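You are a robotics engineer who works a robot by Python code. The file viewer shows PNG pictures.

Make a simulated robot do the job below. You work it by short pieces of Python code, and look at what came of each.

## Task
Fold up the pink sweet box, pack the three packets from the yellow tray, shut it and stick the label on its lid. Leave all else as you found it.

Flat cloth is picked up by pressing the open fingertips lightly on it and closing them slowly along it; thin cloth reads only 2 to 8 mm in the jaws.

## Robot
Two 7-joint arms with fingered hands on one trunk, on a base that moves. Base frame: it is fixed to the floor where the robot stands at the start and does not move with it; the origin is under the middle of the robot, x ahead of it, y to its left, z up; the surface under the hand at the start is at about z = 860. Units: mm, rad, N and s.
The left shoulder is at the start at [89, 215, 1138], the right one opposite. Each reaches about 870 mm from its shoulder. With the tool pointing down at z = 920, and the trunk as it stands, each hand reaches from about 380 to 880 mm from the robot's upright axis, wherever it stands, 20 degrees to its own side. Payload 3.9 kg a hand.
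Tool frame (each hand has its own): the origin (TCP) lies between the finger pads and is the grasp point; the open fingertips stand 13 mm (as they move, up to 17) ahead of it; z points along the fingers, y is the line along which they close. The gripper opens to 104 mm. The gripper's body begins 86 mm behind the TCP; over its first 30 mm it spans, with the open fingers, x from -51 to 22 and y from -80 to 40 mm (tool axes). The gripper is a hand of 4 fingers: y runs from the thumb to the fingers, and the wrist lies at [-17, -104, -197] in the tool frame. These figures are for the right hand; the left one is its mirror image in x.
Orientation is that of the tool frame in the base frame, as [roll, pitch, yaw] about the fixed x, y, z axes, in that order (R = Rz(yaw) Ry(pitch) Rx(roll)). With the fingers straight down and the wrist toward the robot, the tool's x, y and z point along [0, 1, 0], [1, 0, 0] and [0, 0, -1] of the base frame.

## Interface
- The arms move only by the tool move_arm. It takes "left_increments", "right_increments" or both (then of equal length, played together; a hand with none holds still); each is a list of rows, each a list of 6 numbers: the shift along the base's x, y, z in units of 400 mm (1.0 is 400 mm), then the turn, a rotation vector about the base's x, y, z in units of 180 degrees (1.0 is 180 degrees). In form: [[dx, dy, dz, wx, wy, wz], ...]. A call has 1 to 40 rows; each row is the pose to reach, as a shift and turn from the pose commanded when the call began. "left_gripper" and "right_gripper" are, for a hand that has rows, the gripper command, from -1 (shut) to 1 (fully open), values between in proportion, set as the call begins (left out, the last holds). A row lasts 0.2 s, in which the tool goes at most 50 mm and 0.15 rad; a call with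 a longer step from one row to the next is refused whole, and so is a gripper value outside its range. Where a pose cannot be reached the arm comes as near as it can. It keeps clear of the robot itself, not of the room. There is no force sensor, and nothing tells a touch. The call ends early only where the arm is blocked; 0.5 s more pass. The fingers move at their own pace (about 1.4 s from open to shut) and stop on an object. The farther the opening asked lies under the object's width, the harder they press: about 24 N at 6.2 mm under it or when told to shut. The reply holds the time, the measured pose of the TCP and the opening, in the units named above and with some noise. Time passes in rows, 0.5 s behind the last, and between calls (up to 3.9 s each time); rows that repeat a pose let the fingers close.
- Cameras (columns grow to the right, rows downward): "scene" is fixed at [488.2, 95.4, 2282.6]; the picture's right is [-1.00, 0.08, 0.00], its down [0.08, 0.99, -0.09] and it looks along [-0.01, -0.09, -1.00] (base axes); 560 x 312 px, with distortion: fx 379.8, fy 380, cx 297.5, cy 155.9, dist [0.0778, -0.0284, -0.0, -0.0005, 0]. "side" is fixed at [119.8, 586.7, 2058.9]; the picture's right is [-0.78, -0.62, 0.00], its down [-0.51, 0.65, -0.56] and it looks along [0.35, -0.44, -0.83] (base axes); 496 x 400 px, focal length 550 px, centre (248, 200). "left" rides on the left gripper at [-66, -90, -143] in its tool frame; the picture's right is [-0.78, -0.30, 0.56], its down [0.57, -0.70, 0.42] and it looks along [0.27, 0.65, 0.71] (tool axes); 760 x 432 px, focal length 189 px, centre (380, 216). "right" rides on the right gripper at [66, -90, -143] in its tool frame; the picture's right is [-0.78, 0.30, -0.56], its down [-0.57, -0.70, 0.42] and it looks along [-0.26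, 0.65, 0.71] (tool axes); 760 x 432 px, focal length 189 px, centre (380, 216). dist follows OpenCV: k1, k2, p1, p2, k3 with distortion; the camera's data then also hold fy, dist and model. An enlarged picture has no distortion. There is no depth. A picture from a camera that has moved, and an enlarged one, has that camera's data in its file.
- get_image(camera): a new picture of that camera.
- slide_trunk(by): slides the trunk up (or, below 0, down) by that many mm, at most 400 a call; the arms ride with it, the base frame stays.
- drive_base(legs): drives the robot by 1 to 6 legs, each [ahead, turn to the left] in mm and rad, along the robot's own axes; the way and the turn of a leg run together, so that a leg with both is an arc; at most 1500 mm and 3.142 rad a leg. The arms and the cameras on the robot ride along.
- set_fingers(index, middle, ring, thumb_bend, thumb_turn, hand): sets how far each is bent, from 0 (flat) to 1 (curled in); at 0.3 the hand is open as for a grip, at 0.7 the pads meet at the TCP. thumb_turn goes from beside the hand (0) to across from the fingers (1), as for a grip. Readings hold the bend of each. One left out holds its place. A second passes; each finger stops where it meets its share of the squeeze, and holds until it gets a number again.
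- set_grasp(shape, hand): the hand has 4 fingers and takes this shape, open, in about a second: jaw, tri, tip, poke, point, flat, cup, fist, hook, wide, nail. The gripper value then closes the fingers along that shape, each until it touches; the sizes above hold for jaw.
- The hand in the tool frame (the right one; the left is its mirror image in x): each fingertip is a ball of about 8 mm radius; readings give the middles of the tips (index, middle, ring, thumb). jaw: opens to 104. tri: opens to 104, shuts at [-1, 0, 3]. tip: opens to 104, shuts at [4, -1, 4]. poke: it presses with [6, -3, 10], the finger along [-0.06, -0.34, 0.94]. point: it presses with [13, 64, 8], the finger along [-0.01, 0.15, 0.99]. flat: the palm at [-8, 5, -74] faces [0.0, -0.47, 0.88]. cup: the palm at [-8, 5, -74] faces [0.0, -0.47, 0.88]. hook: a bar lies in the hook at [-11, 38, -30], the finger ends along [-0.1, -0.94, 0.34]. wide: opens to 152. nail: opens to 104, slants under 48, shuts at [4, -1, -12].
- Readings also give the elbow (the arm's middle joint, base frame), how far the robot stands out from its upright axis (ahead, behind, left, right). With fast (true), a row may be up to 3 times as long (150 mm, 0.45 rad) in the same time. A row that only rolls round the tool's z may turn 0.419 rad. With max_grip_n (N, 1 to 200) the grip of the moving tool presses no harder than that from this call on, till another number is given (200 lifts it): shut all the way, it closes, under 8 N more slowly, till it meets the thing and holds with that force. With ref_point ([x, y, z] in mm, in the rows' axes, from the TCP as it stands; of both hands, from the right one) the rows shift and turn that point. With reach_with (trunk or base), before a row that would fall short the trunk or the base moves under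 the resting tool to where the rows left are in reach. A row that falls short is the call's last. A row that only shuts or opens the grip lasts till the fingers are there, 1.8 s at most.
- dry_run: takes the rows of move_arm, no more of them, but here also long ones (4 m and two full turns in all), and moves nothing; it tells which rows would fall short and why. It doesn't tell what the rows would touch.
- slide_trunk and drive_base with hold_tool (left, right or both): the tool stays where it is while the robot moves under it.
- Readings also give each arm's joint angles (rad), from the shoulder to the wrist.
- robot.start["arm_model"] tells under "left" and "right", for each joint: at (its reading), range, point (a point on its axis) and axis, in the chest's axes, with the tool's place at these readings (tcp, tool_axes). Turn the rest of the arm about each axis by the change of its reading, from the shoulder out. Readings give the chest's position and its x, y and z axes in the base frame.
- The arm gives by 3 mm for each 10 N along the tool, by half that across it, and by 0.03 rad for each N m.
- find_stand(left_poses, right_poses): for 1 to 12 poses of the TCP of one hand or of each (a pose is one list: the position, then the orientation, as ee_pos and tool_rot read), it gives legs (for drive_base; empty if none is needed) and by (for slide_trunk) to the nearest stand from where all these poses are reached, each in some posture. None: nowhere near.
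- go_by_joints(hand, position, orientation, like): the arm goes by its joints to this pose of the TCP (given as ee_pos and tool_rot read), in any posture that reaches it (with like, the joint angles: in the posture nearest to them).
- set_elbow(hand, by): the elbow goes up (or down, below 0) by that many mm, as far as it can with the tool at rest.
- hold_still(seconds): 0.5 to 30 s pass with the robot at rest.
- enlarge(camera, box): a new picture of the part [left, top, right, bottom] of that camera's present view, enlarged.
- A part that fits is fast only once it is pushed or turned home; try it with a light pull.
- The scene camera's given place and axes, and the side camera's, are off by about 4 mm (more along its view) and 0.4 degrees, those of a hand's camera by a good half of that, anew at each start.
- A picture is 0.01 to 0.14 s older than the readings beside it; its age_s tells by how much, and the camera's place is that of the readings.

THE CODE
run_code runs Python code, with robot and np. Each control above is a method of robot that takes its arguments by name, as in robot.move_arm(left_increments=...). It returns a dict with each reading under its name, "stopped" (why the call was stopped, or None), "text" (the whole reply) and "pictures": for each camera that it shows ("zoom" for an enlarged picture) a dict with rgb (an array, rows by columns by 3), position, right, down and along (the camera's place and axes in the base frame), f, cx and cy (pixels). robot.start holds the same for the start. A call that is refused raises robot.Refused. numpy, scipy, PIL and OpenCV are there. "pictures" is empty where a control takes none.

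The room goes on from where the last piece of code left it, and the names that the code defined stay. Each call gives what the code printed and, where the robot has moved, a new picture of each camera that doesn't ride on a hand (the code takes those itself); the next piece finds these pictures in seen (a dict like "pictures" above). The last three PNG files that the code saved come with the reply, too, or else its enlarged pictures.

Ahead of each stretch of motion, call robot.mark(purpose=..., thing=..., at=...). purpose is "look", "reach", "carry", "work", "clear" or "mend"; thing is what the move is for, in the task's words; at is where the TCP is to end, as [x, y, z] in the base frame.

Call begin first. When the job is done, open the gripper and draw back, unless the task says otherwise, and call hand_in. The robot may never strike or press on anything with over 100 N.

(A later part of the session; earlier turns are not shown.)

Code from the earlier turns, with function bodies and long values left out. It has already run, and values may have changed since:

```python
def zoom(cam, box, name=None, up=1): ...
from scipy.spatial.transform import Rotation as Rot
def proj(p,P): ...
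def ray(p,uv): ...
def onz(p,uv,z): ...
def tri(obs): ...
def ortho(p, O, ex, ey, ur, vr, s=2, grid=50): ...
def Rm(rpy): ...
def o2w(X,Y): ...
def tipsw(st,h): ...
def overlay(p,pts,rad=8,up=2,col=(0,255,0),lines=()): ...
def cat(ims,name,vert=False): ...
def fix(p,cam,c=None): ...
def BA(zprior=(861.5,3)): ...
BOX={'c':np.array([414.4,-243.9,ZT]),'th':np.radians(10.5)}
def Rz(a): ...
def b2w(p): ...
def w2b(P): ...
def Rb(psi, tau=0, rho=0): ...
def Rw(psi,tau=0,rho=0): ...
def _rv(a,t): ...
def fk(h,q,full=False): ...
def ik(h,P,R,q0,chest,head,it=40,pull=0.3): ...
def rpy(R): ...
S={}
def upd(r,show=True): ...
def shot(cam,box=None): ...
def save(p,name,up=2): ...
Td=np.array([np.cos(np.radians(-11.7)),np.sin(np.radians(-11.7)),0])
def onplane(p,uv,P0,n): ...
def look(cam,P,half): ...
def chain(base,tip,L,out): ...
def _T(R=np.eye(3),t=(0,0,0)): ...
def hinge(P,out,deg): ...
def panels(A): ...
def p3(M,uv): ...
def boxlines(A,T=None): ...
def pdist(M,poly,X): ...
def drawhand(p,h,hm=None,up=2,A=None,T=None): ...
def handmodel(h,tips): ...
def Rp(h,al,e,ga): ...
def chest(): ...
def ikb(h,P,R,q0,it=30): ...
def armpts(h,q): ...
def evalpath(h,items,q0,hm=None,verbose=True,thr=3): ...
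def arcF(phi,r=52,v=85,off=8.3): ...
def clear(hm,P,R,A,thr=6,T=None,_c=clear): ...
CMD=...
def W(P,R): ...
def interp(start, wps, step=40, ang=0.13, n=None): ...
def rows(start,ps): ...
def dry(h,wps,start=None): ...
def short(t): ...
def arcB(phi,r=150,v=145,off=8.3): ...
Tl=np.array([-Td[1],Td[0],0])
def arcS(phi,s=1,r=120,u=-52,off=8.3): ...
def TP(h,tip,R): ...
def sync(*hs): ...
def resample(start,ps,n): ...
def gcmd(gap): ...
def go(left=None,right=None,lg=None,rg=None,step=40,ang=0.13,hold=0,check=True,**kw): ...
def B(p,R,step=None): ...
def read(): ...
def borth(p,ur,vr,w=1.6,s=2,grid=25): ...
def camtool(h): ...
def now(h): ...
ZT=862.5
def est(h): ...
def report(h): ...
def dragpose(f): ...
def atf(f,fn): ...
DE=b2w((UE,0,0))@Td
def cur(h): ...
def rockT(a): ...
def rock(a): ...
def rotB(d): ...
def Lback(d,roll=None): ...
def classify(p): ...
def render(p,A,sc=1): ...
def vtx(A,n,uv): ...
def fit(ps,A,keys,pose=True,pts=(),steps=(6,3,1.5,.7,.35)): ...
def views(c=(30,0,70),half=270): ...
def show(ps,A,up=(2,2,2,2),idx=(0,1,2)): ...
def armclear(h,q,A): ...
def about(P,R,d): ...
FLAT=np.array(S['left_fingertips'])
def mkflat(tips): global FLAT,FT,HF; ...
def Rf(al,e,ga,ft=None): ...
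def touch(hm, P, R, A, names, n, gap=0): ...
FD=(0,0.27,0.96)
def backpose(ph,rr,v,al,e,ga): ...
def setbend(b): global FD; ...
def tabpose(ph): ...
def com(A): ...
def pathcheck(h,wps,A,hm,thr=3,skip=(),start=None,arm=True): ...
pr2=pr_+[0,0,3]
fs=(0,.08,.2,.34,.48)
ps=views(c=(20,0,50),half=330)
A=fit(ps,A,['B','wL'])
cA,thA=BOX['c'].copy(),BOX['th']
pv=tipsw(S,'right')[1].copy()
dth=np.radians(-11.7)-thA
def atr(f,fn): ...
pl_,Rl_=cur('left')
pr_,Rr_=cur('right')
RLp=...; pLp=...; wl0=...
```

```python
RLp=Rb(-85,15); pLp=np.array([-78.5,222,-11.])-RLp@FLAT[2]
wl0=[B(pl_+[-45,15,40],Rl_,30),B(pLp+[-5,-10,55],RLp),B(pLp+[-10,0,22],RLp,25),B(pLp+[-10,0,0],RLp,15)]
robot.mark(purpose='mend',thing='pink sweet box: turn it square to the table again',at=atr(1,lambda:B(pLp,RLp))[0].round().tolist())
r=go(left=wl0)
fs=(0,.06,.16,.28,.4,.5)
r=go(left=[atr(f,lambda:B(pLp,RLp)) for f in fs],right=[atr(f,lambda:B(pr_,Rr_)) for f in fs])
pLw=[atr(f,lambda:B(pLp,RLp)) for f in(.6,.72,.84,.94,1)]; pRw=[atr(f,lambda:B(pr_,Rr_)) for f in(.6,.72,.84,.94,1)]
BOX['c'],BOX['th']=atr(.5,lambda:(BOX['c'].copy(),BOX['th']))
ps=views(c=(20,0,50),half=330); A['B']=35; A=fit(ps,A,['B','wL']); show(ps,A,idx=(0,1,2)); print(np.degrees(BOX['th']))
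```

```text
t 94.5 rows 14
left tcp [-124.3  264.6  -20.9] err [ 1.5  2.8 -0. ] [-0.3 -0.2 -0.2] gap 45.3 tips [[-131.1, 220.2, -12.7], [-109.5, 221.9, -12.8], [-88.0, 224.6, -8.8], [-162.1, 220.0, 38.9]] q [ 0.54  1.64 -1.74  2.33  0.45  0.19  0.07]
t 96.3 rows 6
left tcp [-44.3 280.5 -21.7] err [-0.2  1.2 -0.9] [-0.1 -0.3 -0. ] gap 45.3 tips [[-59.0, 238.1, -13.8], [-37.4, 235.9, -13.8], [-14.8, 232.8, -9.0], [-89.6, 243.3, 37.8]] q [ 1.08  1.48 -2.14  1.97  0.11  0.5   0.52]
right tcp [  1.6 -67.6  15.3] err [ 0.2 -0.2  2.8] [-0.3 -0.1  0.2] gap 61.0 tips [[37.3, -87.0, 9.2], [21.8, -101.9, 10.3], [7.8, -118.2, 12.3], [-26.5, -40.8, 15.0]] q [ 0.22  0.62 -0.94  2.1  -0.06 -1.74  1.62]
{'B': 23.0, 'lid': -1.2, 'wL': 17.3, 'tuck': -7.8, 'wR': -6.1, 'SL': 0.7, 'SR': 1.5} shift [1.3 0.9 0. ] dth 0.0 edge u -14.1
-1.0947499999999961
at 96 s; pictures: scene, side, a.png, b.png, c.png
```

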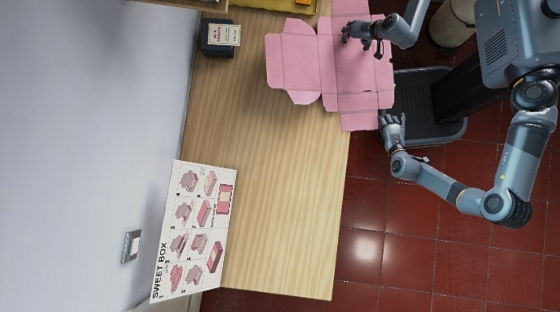

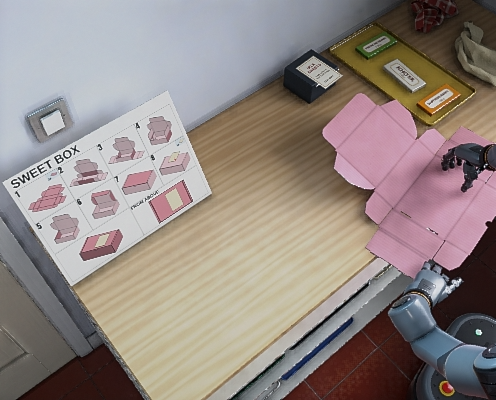

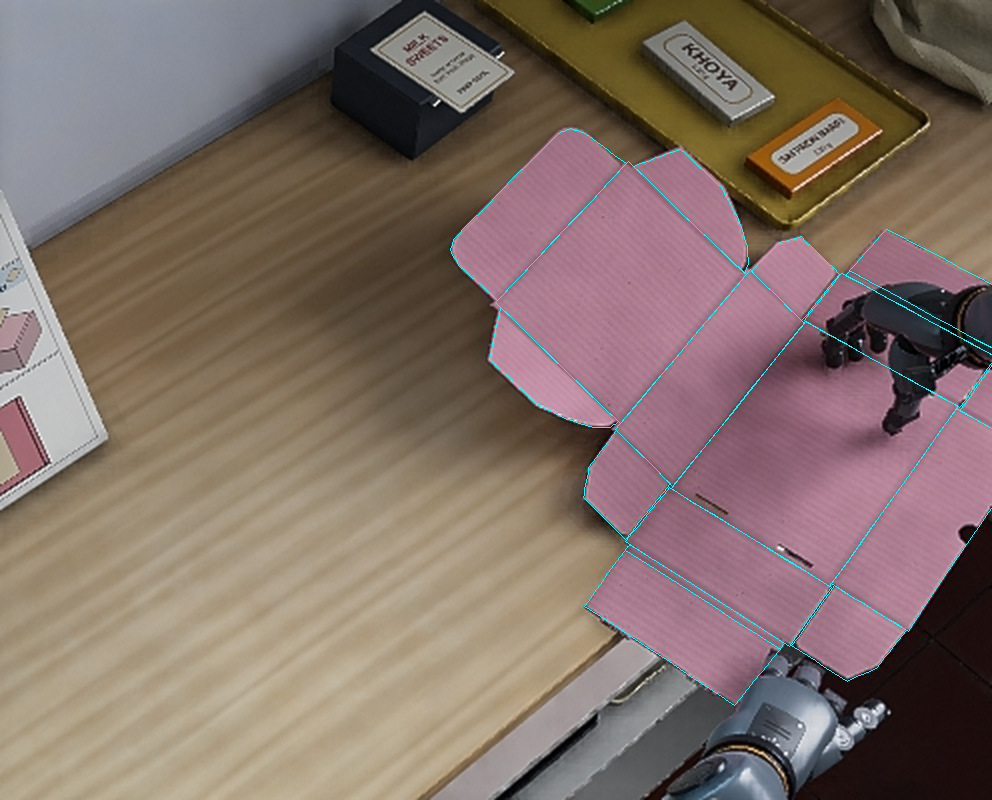

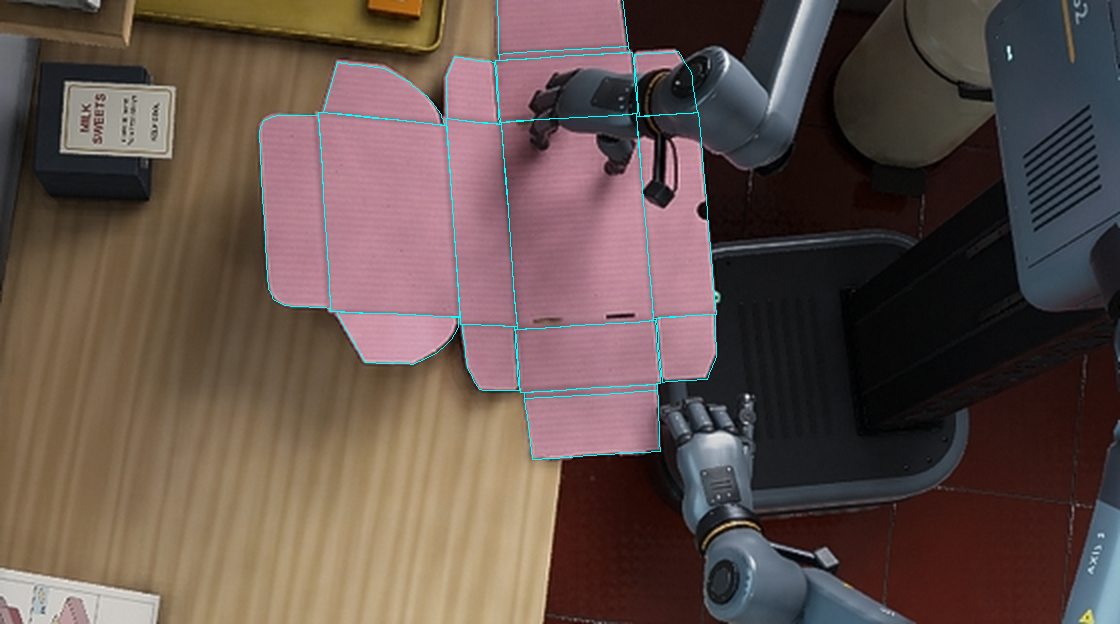

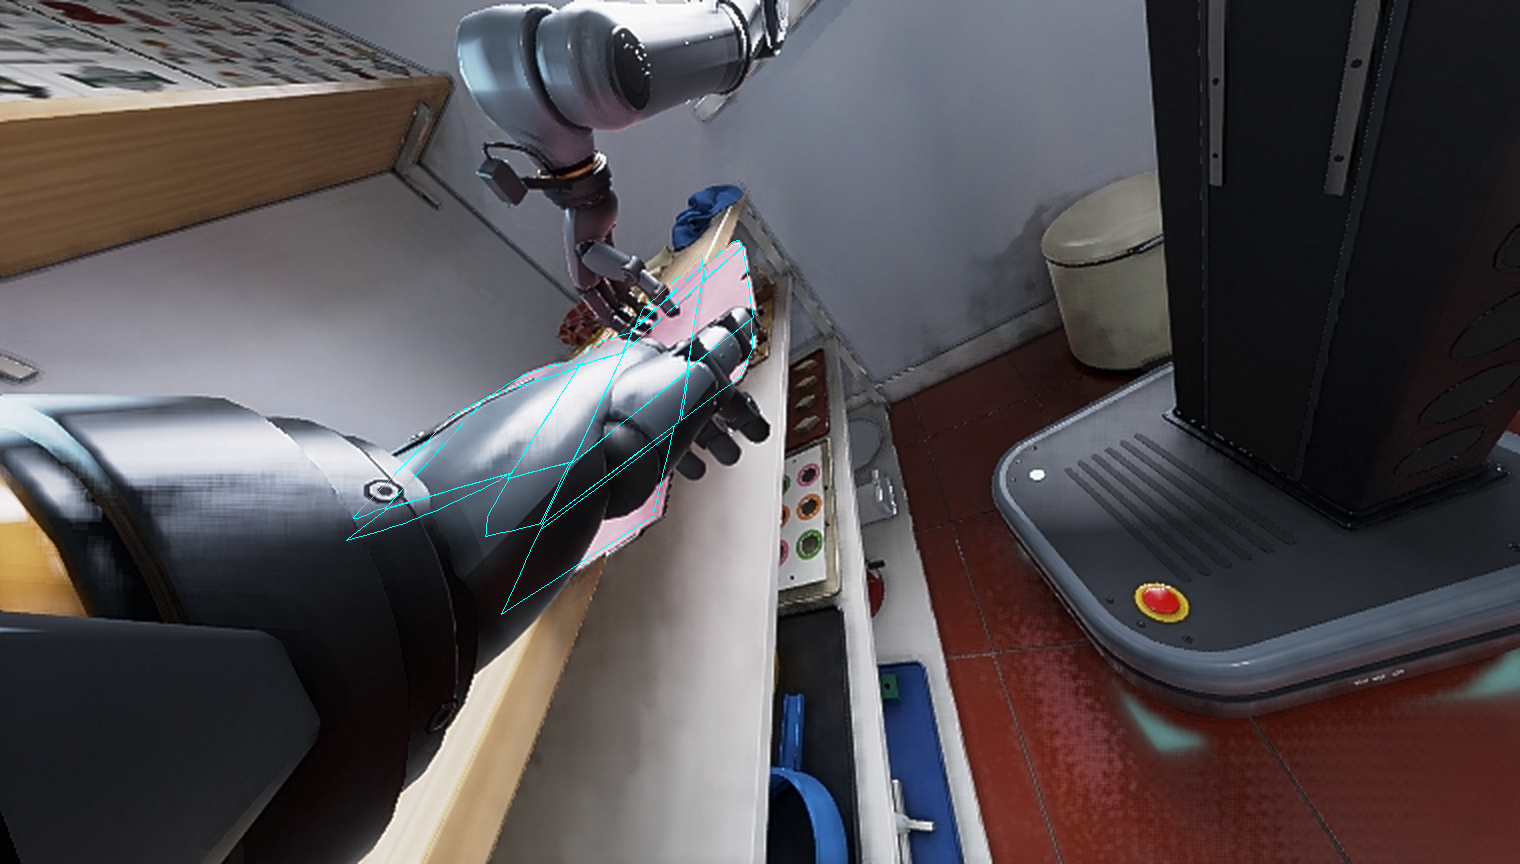

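```python
r=go(left=pLw,right=pRw)
BOX['c'],BOX['th']=atr(1,lambda:(BOX['c'].copy(),BOX['th']))
ps=views(c=(20,0,50),half=330); A=fit(ps,A,['B','wL']); show(ps,A,idx=(0,1,3)); print(np.degrees(BOX['th']),BOX['c'])
```

```text
t 97.8 rows 5
left tcp [-45.7 281.3 -22.1] err [-0.5  2.2 -1.3] [-0.1 -0.  -0.2] gap 45.3 tips [[-60.5, 238.8, -14.1], [-38.9, 236.6, -14.3], [-17.3, 236.5, -12.2], [-90.8, 244.2, 37.6]] q [ 1.22  1.26 -2.18  1.6   0.02  0.81  0.66]
right tcp [  0.2 -69.   15.4] err [-0.1 -1.3  3. ] [-0.2 -0.4 -0.2] gap 60.2 tips [[34.6, -87.9, 9.9], [20.0, -102.7, 9.5], [6.1, -119.6, 12.4], [-27.7, -42.1, 15.1]] q [ 0.25  0.52 -0.91  2.02 -0.09 -1.85  1.73]
{'B': 24.5, 'lid': -1.2, 'wL': 15.8, 'tuck': -7.8, 'wR': -6.1, 'SL': 0.7, 'SR': 1.5} shift [1.1 0.7 0. ] dth 0.38 edge u -35.3
-11.325 [ 247.87 -367.54  862.5 ]
at 98 s; pictures: scene, side, a.png, b.png, c.png
```

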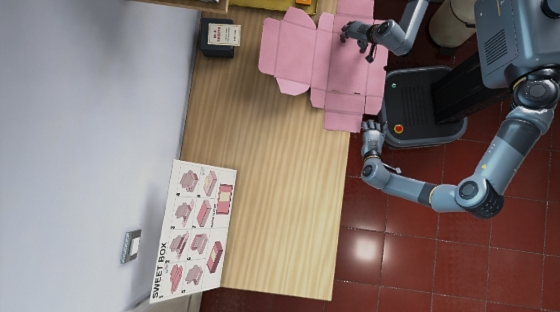

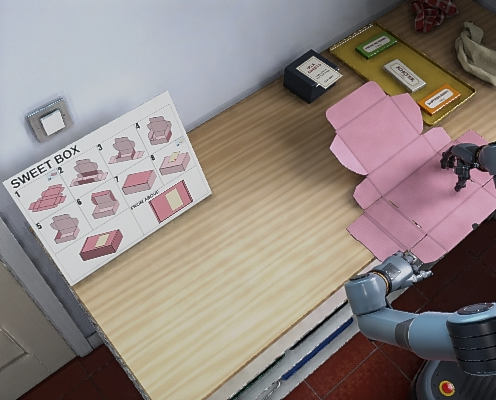

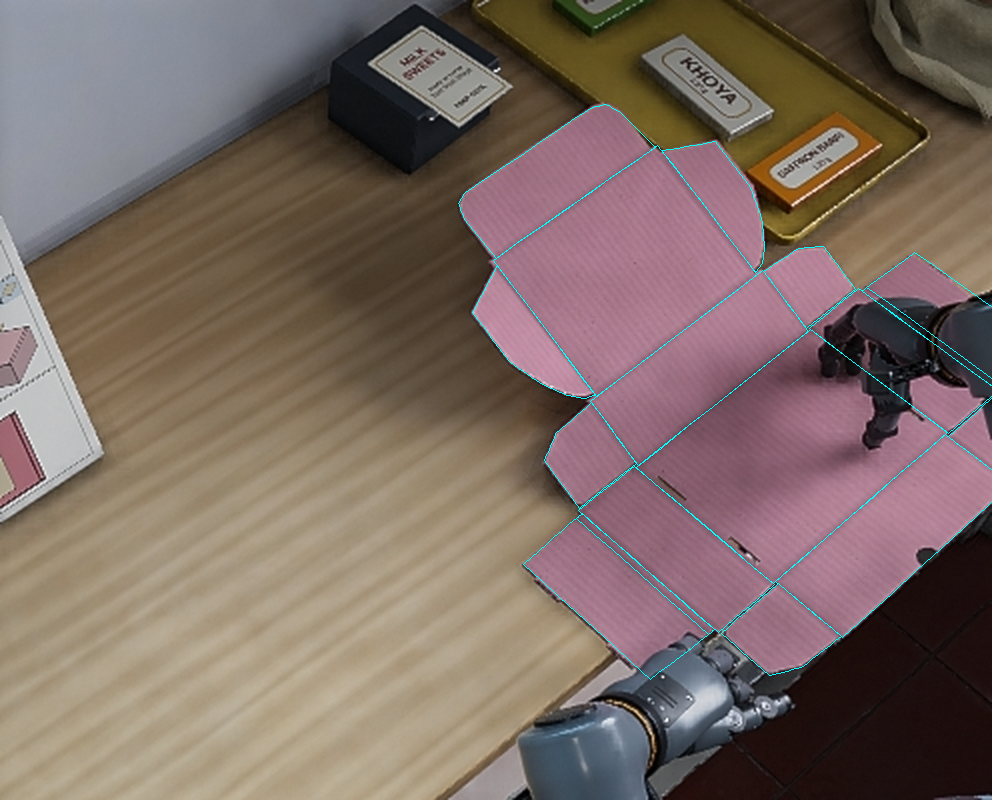

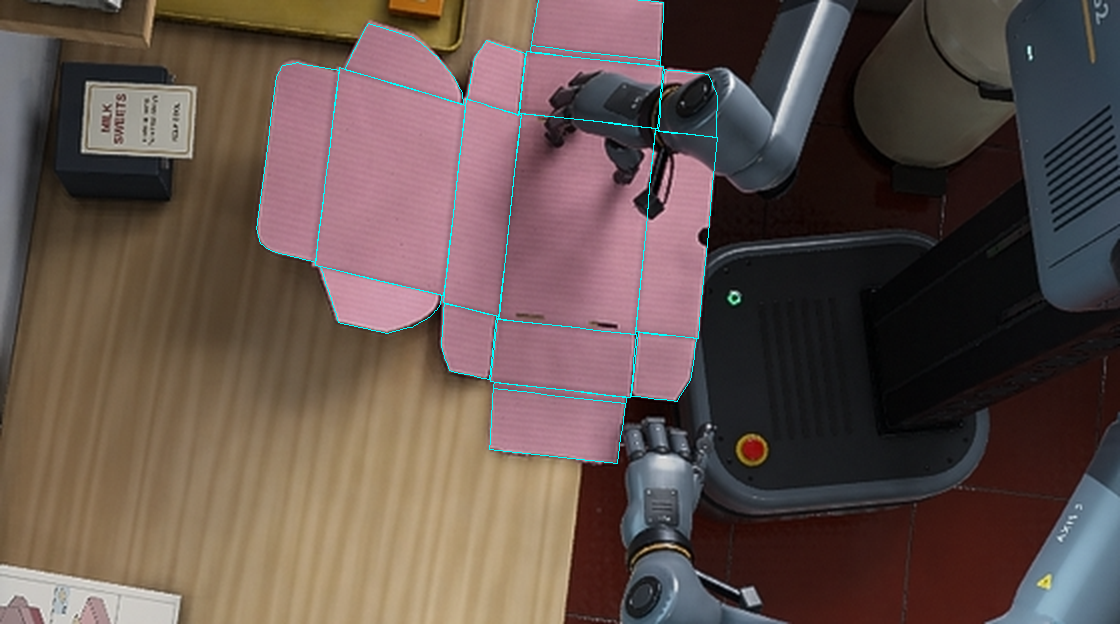

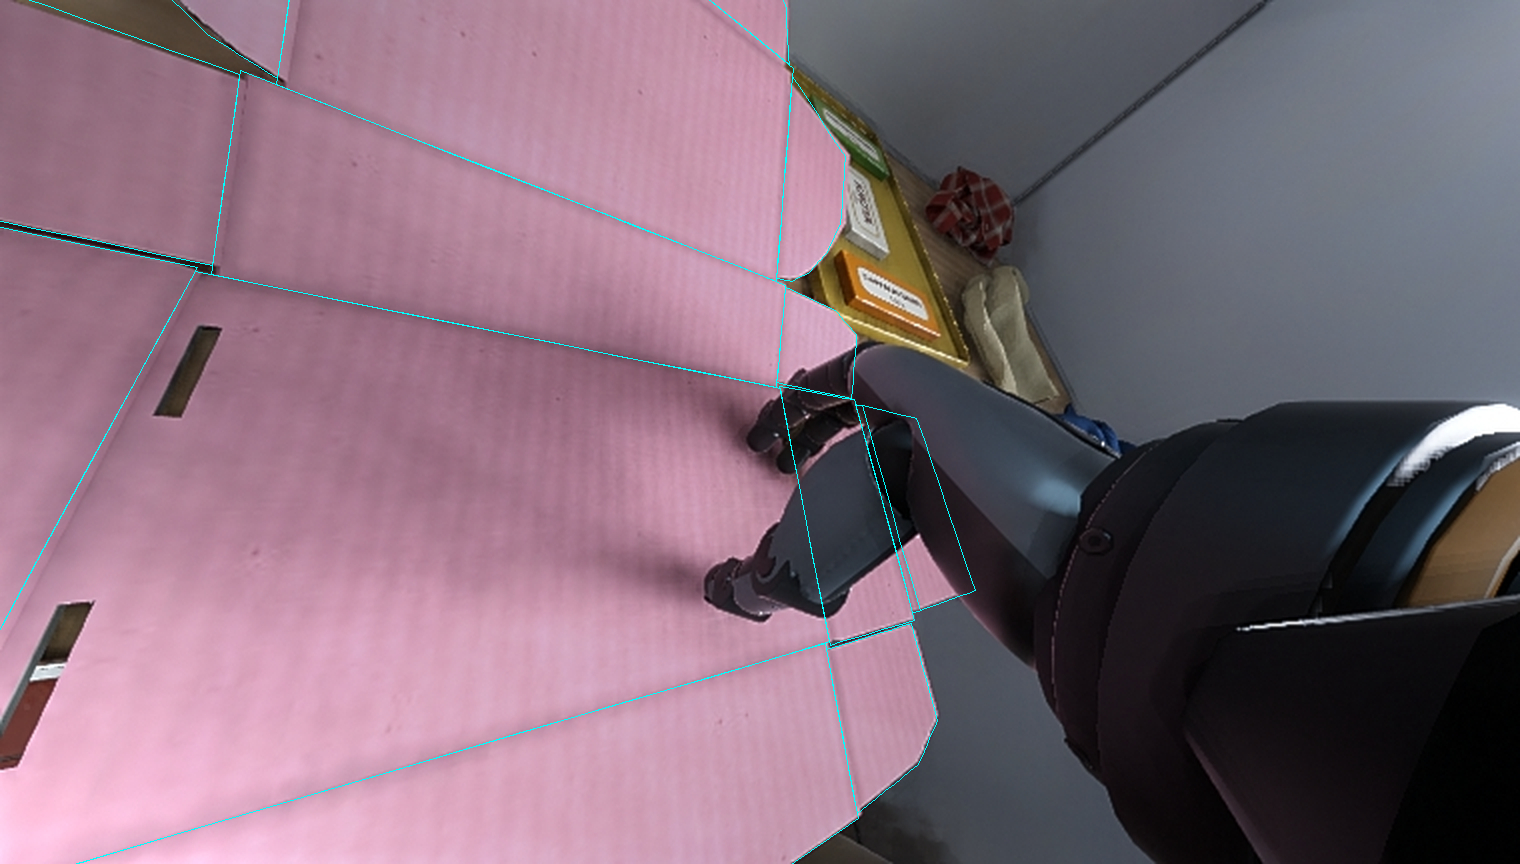

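```python
UE=DE-BOX['c']@Td
RTIPS=np.array([[9.6,39,4.2],[-11,39,4],[-32.3,39,0],[41,55.6,-47]]); hmRh=handmodel('right',RTIPS)
for ps_,ta,u0,v0 in((0,12,5,-20),(15,12,5,-20),(0,16,10,-20),(0,20,12,-20)):
    R=Rb(ps_,ta); P=np.array([u0,v0,9.3])-R@RTIPS[1]
    print(ps_,ta,(RTIPS@R.T+P).round().tolist(),[{k:v for k,v in clear(hmRh,P,R,A_,12).items() if 'base' not in k and 'table' not in k} for A_ in({'B':120},{'F':122,'B':88},{'F':90,'B':90,'SL':90,'IL':90})])
tab=[(24,116,93,-68,5,25),(35,114,95,-72,3,34),(55,106,97,-78,0,54),(75,95,98,-83,0,72),(98,86,97,-85,2,87),(115,82,95,-85,6,95),(135,80,92,-83,12,101)]
P0,R0,_=tabpose(24); f0=R0@(np.array(FD)/np.linalg.norm(FD)); Pin=P0+[2,0,-7]; Ppre=Pin-f0*85+[0,0,0]
pl_,Rl_=cur('left')
wl0=[B(pl_+[-12,5,35],Rl_,25),B(pl_+[0,25,100],Rl_),B(Ppre+[-10,30,40],R0),B(Ppre,R0,20),B(Pin,R0,22)]
pathcheck('left',wl0,A,HF['left']); print(short(dry('left',wl0+[W(*tabpose(ph)[:2]) for ph in(35,55,75,98,120)])))
```

```text
0 12 [[5.0, 1.0, 9.0], [5.0, -20.0, 9.0], [4.0, -41.0, 13.0], [11.0, 32.0, 63.0]] [{}, {'th1-F': 1.9, 'th2-F': 4.1}, {'th1-F': -1.4, 'th2-IL': 11.2, 'th3-IL': 8.5}]
15 12 [[-0.0, -0.0, 9.0], [5.0, -20.0, 9.0], [10.0, -41.0, 13.0], [-3.0, 32.0, 63.0]] [{}, {'th1-F': 4.4, 'th2-F': 2.0, 'th3-F': 8.4}, {'th1-F': -2.1, 'th3-IL': 8.7}]
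0 16 [[10.0, 1.0, 9.0], [10.0, -20.0, 9.0], [9.0, -41.0, 13.0], [12.0, 32.0, 63.0]] [{}, {'th1-F': -1.5, 'th2-F': 1.1}, {'th1-F': -6.8, 'palm-F': 10.6, 'th2-IL': 11.7, 'th3-IL': 8.3}]
0 20 [[12.0, 1.0, 9.0], [12.0, -20.0, 9.0], [11.0, -41.0, 13.0], [10.0, 32.0, 63.0]] [{}, {'th1-F': -4.2, 'th2-F': -2.4}, {'th1-F': -12.9, 'palm-F': 4.5, 'th3-IL': 8.3}]
left clear: {'th1-wL': (2.1, 1.0), 'th2-wL': (-1.3, 1.0)} | left hand would fall short: row 16, 17, 18, 19, 20, 21, 22, 23 (row 16: joint 3, 7 at its end (1 is at the shoulder); short by 18.0 mm and 0.192 rad; another posture of t
left hand would fall short: row 16, 17, 18, 19, 20, 21, 22, 23 (row 16: joint 3, 7 at its end (1 is at the shoulder); short by 18.0 mm and 0.192 rad; another posture of t
at 98 s; pictures: scene, side
```

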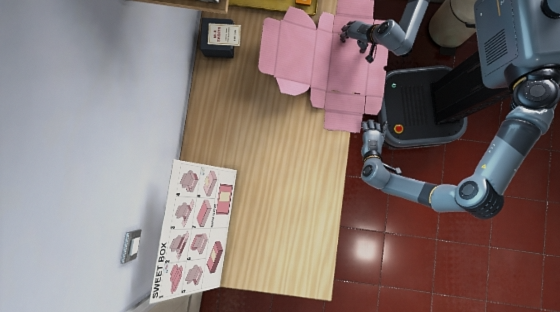

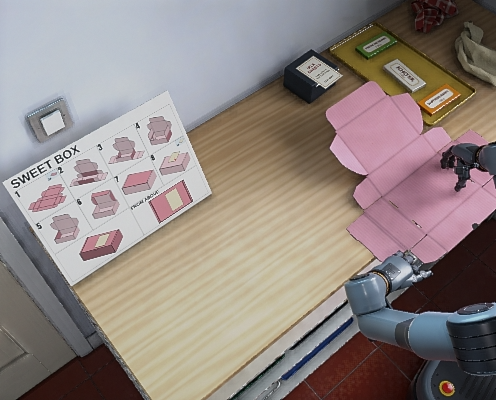

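```python
def fkw(h,q):
    ch,hd=chest(); t,R,_=fk(h,q); return ch+Rz(hd)@t,Rz(hd)@R
def jpath(h,q0,q1,n=14,P0=None,P1=None):
    ps_=[fkw(h,q0+(q1-q0)*t) for t in np.linspace(0,1,n+1)]
    d0=0 if P0 is None else P0-ps_[0][0]; d1=0 if P1 is None else P1-ps_[-1][0]
    return [(P+d0*(1-t)+d1*t,R) for (P,R),t in zip(ps_,np.linspace(0,1,n+1))][1:]
for ps_,ta,u0,v0 in((10,6,12,-25),(10,8,14,-25)):
    R=Rb(ps_,ta); P=np.array([u0,v0,9.3])-R@RTIPS[1]
    print([{k:v for k,v in clear(hmRh,P,R,A_,12).items() if 'base' not in k and 'table' not in k} for A_ in({'B':120},{'F':122,'B':88},{'F':90,'B':90,'SL':90,'IL':90})])
w1=(pl_+[-12,10,45],Rl_); qa=ikb('left',*w1,S['left_joint angles'])[0]
w2=(Ppre+[-10,25,35],R0); qb,e,m,_=ikb('left',*w2,[0.8,0.55,-0.4,0.8,1.7,-1.2,1.3]); print(qa,qb,e,m)
jp=jpath('left',qa,qb,12); print(w2b([p[0] for p in jp]).round())
jp=[(P+np.array([0,0,25*np.sin(np.pi*(i+1)/12)]),R) for i,(P,R) in enumerate(jp)]
wl0=[B(*w1,25)]+jp+[B(Ppre,R0,20),B(Pin,R0,22)]
pathcheck('left',wl0,A,HF['left']); print(short(dry('left',wl0+[W(*tabpose(ph)[:2]) for ph in(35,55,75,98,120)])))
```

```text
[{'middle1-B': 11.8, 'ring1-B': 7.5, 'ring2-B': 9.0, 'middle1-lid': 5.9, 'middle2-lid': 11.9, 'ring1-lid': 6.2, 'ring2-lid': 7.9, 'palm-lid': 4.6}, {'th1-F': 6.8, 'th2-F': 10.3}, {'th1-F': 9.8, 'th3-IL': 11.9}]
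[{'middle1-B': 11.4, 'ring1-B': 7.1, 'ring2-B': 8.6, 'middle1-lid': 7.0, 'middle2-lid': 11.4, 'ring1-lid': 6.0, 'ring2-lid': 7.5, 'th3-lid': 11.7, 'palm-lid': 6.0}, {'th1-F': 5.4, 'th2-F': 8.9}, {'th1-F': 7.0, 'th3-IL': 12.0}]
[ 0.96  1.44 -1.75  1.67 -0.33  0.88  0.94] [ 0.55  0.63 -0.4   1.4   1.59 -1.    1.65] 6.46468683972432e-13 1.0035938138910274
[[-52. 252.  46.]
 [ 15. 241.  72.]
 [ 73. 238.  99.]
 [119. 243. 121.]
 [155. 253. 137.]
 [180. 264. 143.]
 [194. 271. 142.]
 [199. 272. 134.]
 [196. 265. 125.]
 [187. 249. 118.]
 [172. 228. 118.]
 [154. 205. 128.]]
left clear: {'th1-wL': (2.1, 1.0), 'th2-wL': (-1.3, 1.0)} | every row is in reach
every row is in reach
at 98 s; pictures: scene, side
```

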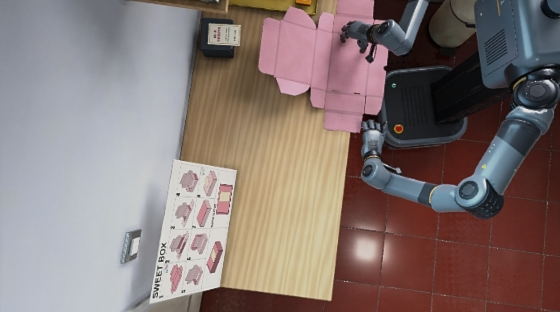

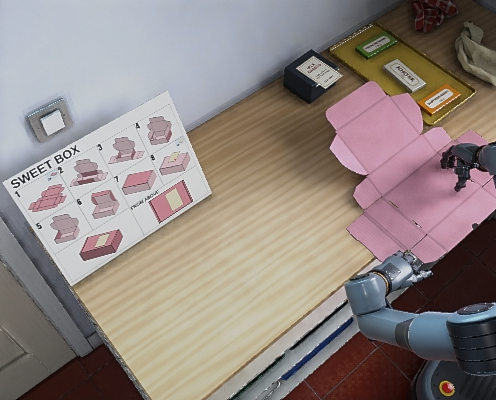

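```python
RH=Rb(6,8); pHold=np.array([11,-22,9.3])-RH@RTIPS[1]
pr_,Rr_=cur('right')
robot.mark(purpose='mend',thing='pink sweet box: hold the base again',at=b2w(pHold).round().tolist())
r=go(left=[B(*w1,25)],right=[B(pr_+[0,0,16],Rr_),B(pr_+[-4,6,30],Rr_)])
r=upd(robot.set_fingers(thumb_bend=0.34,thumb_turn=0.0,hand='right'),False); print(S['right_fingertips'],S['right_bend'])
r=go(left=jp+[B(Ppre,R0,20)],right=[B(pHold+[0,0,25],RH),B(pHold+[0,0,5],RH,8),B(pHold+[0,0,-4],RH,3)])
print(S['right_fingertips'],S['right_bend'])
ps=views(c=(60,0,50),half=300); A=fit(ps,A,['B','wL']); drawhand(ps[0],'left',A=A).save('a.png'); drawhand(ps[1],'right',A=A).save('b.png')
```

```text
t 98.7 rows 2
left tcp [-128.2  274.3   23.4] err [-1.   2.4 -0.7] [-0.1 -0.1 -0.1] gap 45.3 tips [[-135.1, 229.9, 31.5], [-113.5, 231.6, 31.3], [-92.2, 234.2, 35.9], [-166.0, 229.7, 83.1]] q [ 1.31  1.4  -2.21  1.72 -0.07  0.84  0.73]
right tcp [-13.5 -64.5  44.5] err [-0.6  0.7  2.1] [ 0.1 -0.1 -0.1] gap 61.0 tips [[23.7, -77.0, 38.7], [12.9, -94.3, 38.4], [1.4, -113.3, 41.2], [-45.7, -43.0, 44.4]] q [ 0.28  0.5  -0.9   2.08 -0.07 -1.94  1.71]
[[9.6, 38.3, 3.8], [-10.8, 38.5, 4.1], [-33.0, 38.9, 1.2], [46.5, -57.5, -5.0]] [0.46, 0.46, 0.46, 0.35, 0.67]
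t 108.1 rows 38
left tcp [163.9 181.   93.2] err [ 0.1  1.4 -0.3] [-0.1  0.1 -0.2] gap 45.3 tips [[192.3, 184.3, 57.6], [173.8, 177.6, 48.5], [154.1, 175.4, 39.0], [207.6, 242.5, 57.4]] q [ 0.63  0.66 -0.6   1.3   1.74 -0.86  1.57]
right tcp [-29.1 -15.3   7.4] err [ 0.  -0.1  3.5] [ 0.2 -0.4 -0.3] gap 126.9 tips [[8.2, -1.9, 9.2], [10.7, -22.2, 9.9], [12.7, -44.3, 11.8], [-75.6, 89.0, 80.0]] q [ 0.3   0.72 -1.18  2.1  -0.26 -1.41  1.5 ]
[[9.6, 38.3, 3.8], [-10.9, 38.8, 3.2], [-33.0, 38.9, 1.2], [108.5, -24.9, -76.9]] [0.46, 0.46, 0.46, 0.35, 0.0]
{'B': 24.5, 'lid': -1.2, 'wL': 15.7, 'tuck': -7.8, 'wR': -6.1, 'SL': 0.7, 'SR': 1.5} shift [-0.7 -0.2  0. ] dth 0.0 edge u -34.6
at 108 s; pictures: scene, side, a.png, b.png
```

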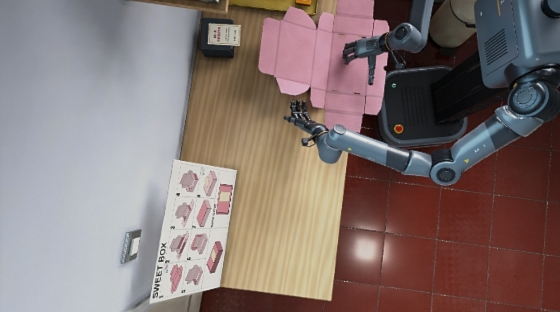

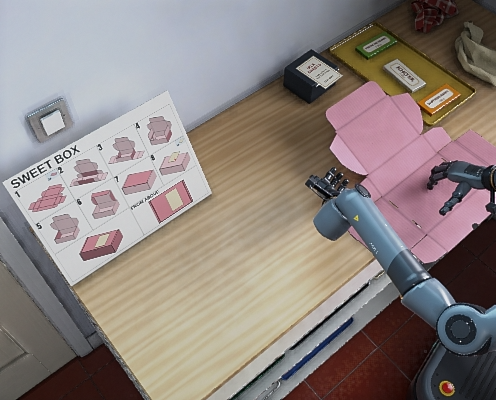

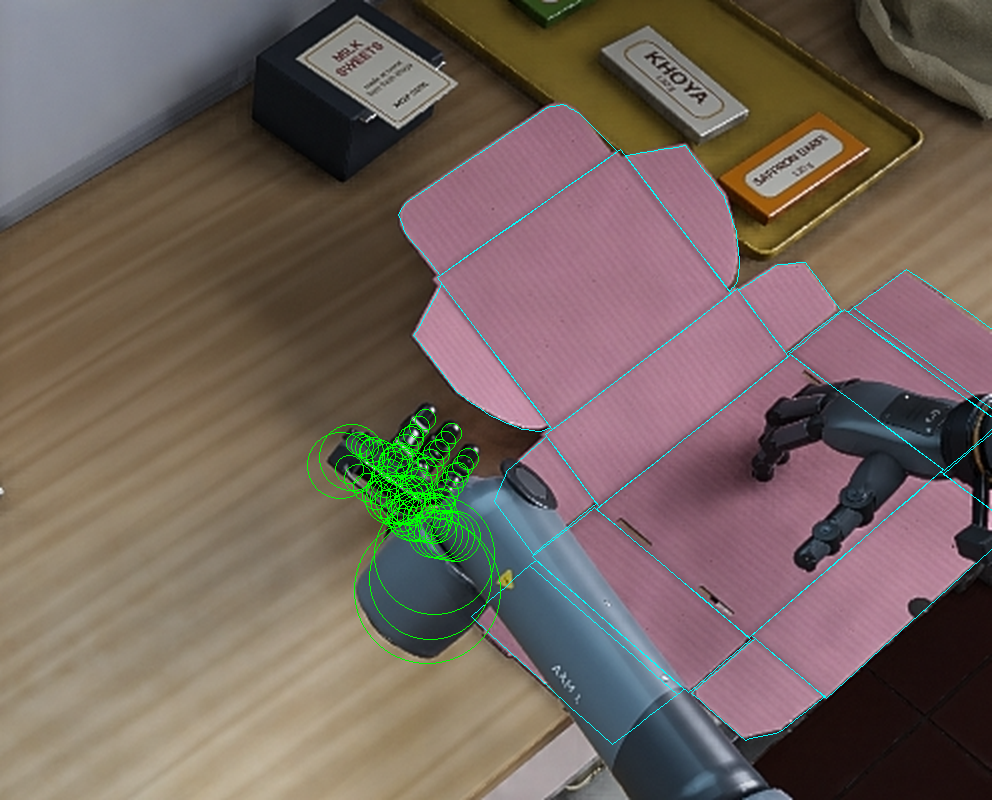

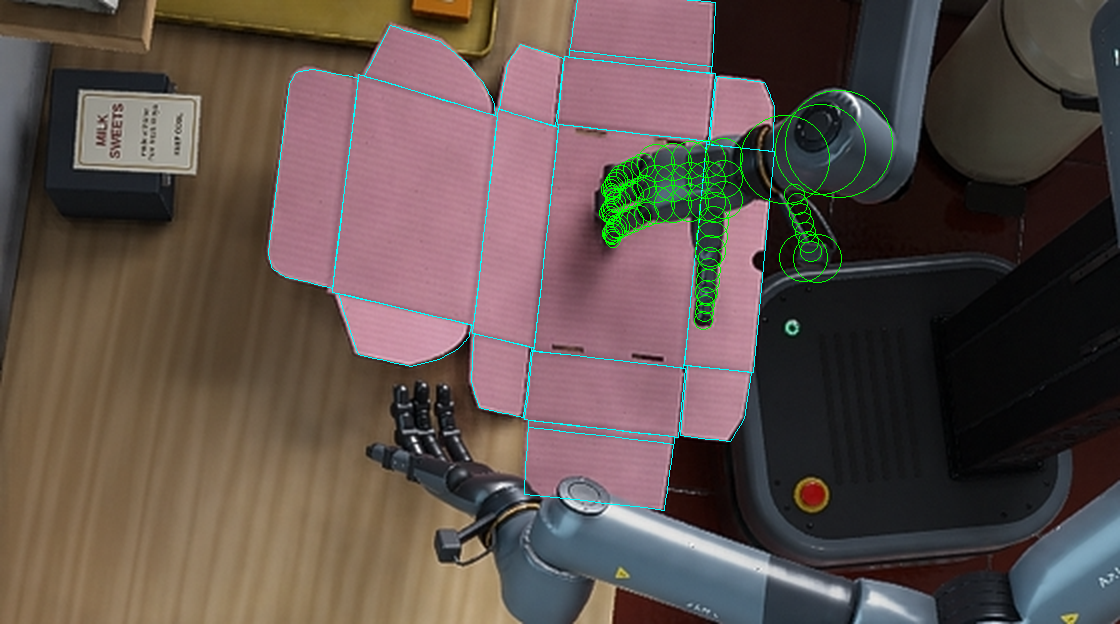

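```python
r=upd(robot.set_fingers(thumb_bend=0.9,hand='right'),False); print(S['right_fingertips'],S['right_bend'])
P0,R0,_=tabpose(24); Pin=P0+[2,0,-7]
robot.mark(purpose='work',thing='pink sweet box: fold the back wall up',at=b2w(tabpose(118)[0]).round().tolist())
r=go(left=[B(Pin,R0,24)]+[W(*tabpose(ph)[:2]) for ph in list(np.arange(26,113,7))+[115,118]],ang=0.148); report('right'); print(S['right_fingertips'],S['right_bend'])
ps=views(); A=fit(ps,{**A,'B':118,'lid':2,'wL':22},['B','lid','wL','tuck','wR']); show(ps,A,idx=(0,1,3))
```

```text
[[9.6, 38.3, 3.8], [-10.9, 38.8, 3.2], [-33.0, 38.9, 1.2], [61.8, 36.2, -54.0]] [0.46, 0.46, 0.46, 0.88, 0.0]
t 113.6 rows 19
left tcp [ -5.8  96.6 106.7] err [-1.6  1.5 -0.3] [ 0.1 -0.4  0.1] gap 45.3 tips [[37.0, 88.4, 120.4], [39.1, 91.0, 99.0], [46.0, 99.5, 77.6], [48.3, 133.5, 158.6]] q [ 0.07  0.53 -0.3   1.8   1.92 -0.82  0.05]
right tcp [-29.2 -14.7   7.3] err [-0.8  0.2  3.5] [ 0.3 -0.5 -0.2] gap 60.5 tips [[8.0, -1.3, 9.3], [10.5, -21.7, 9.9], [12.6, -43.7, 11.8], [-6.1, 47.1, 65.0]] q [ 0.3   0.72 -1.18  2.1  -0.26 -1.41  1.49]
[[9.6, 38.3, 3.8], [-10.9, 38.8, 3.2], [-33.0, 38.9, 1.2], [59.4, 37.5, -52.5]] [0.46, 0.47, 0.46, 0.92, 0.0]
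{'B': 112.0, 'lid': 7.3, 'wL': 14.0, 'tuck': -13.2, 'wR': 1.4, 'SL': 0.7, 'SR': 1.5} shift [-1.4  1.4  0. ] dth 0.55 edge u -33.2
at 114 s; pictures: scene, side, a.png, b.png, c.png
```

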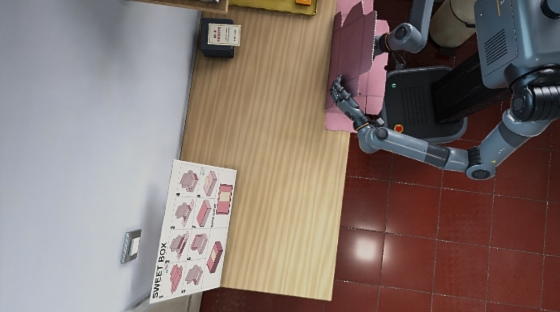

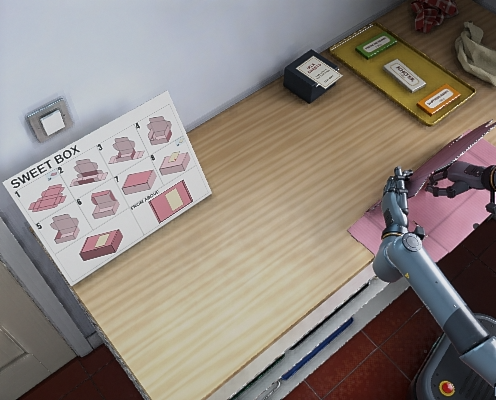

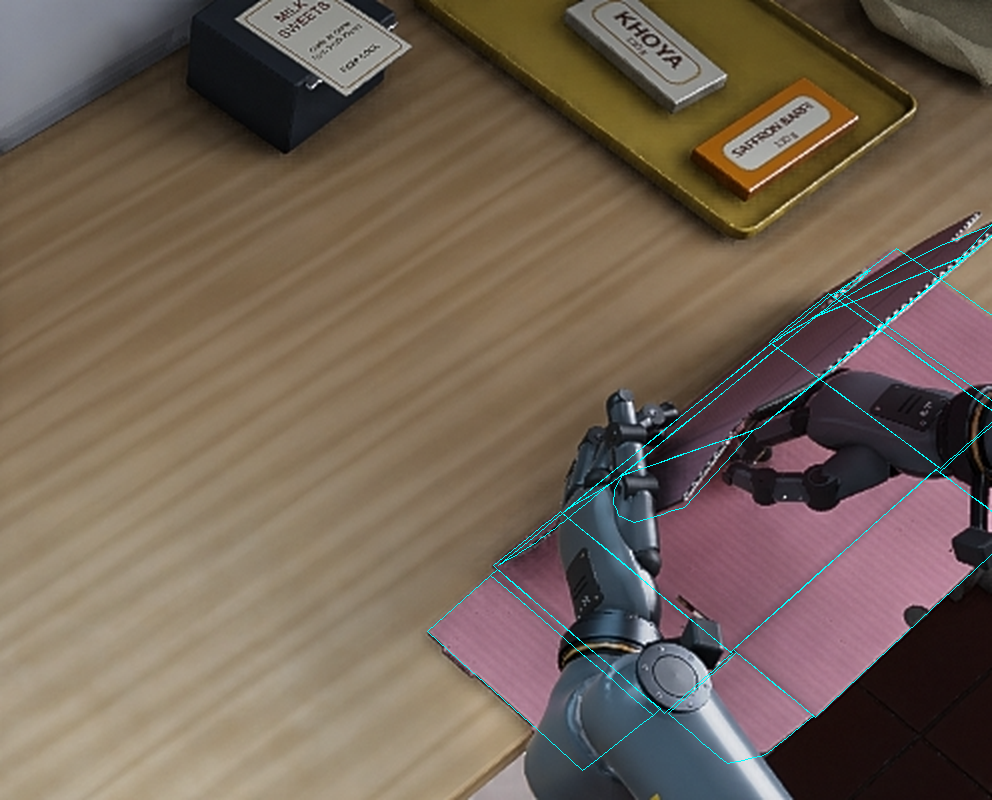

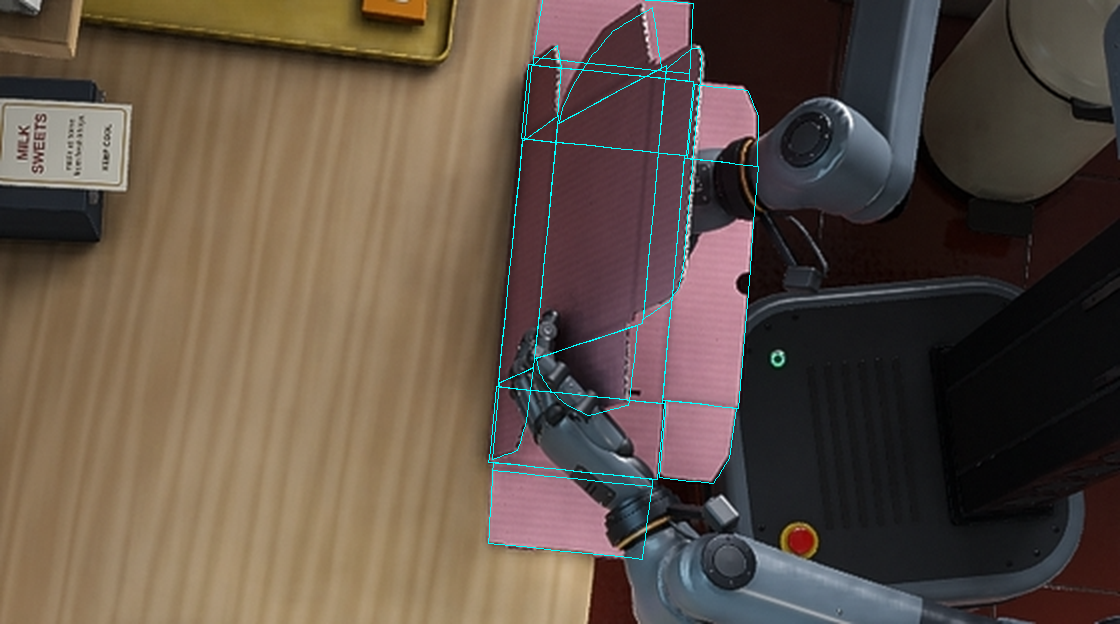

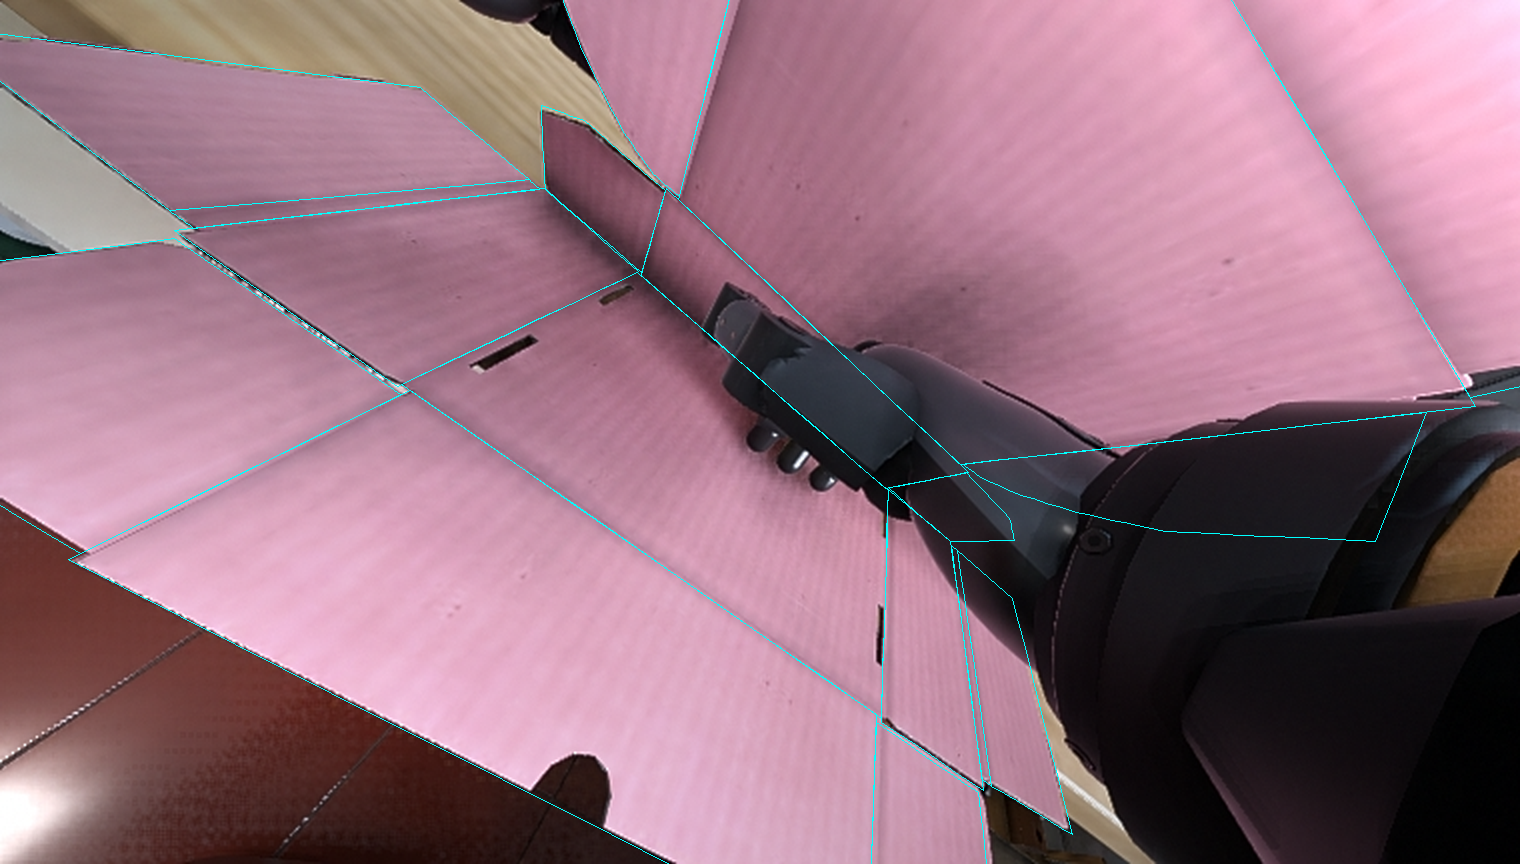

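```python
A=fit(ps,{**A,'B':116,'lid':1,'wL':17,'tuck':-7.8,'wR':-6},['B','lid','wL'])
robot.mark(purpose='clear',thing='back wall of the pink sweet box',at=b2w(tabpose(78)[0]).round().tolist())
r=go(left=[W(*tabpose(ph)[:2]) for ph in(112,104,96,89,83,78)])
ps=views(); A=fit(ps,{**A,'B':84},['B','lid','wL']); show(ps,A,idx=(0,1,3))
```

```text
{'B': 115.7, 'lid': 1.0, 'wL': 13.2, 'tuck': -7.8, 'wR': -6, 'SL': 0.7, 'SR': 1.5} shift [ 0.4 -0.7  0. ] dth 0.0 edge u -33.6
t 115.6 rows 6
left tcp [ 68.  105.  134.1] err [-0.3  2.7 -1.3] [ 0.  -0.3  0. ] gap 45.3 tips [[113.3, 99.8, 132.4], [108.3, 97.7, 112.2], [102.2, 103.2, 90.2], [134.1, 150.6, 157.0]] q [ 0.29  0.57 -0.38  1.66  1.87 -0.76  0.58]
{'B': 78.0, 'lid': 1.0, 'wL': 13.2, 'tuck': -7.8, 'wR': -6, 'SL': 0.7, 'SR': 1.5} shift [-0.4  0.5  0. ] dth 0.75 edge u -33.2
at 116 s; pictures: scene, side, a.png, b.png, c.png
```

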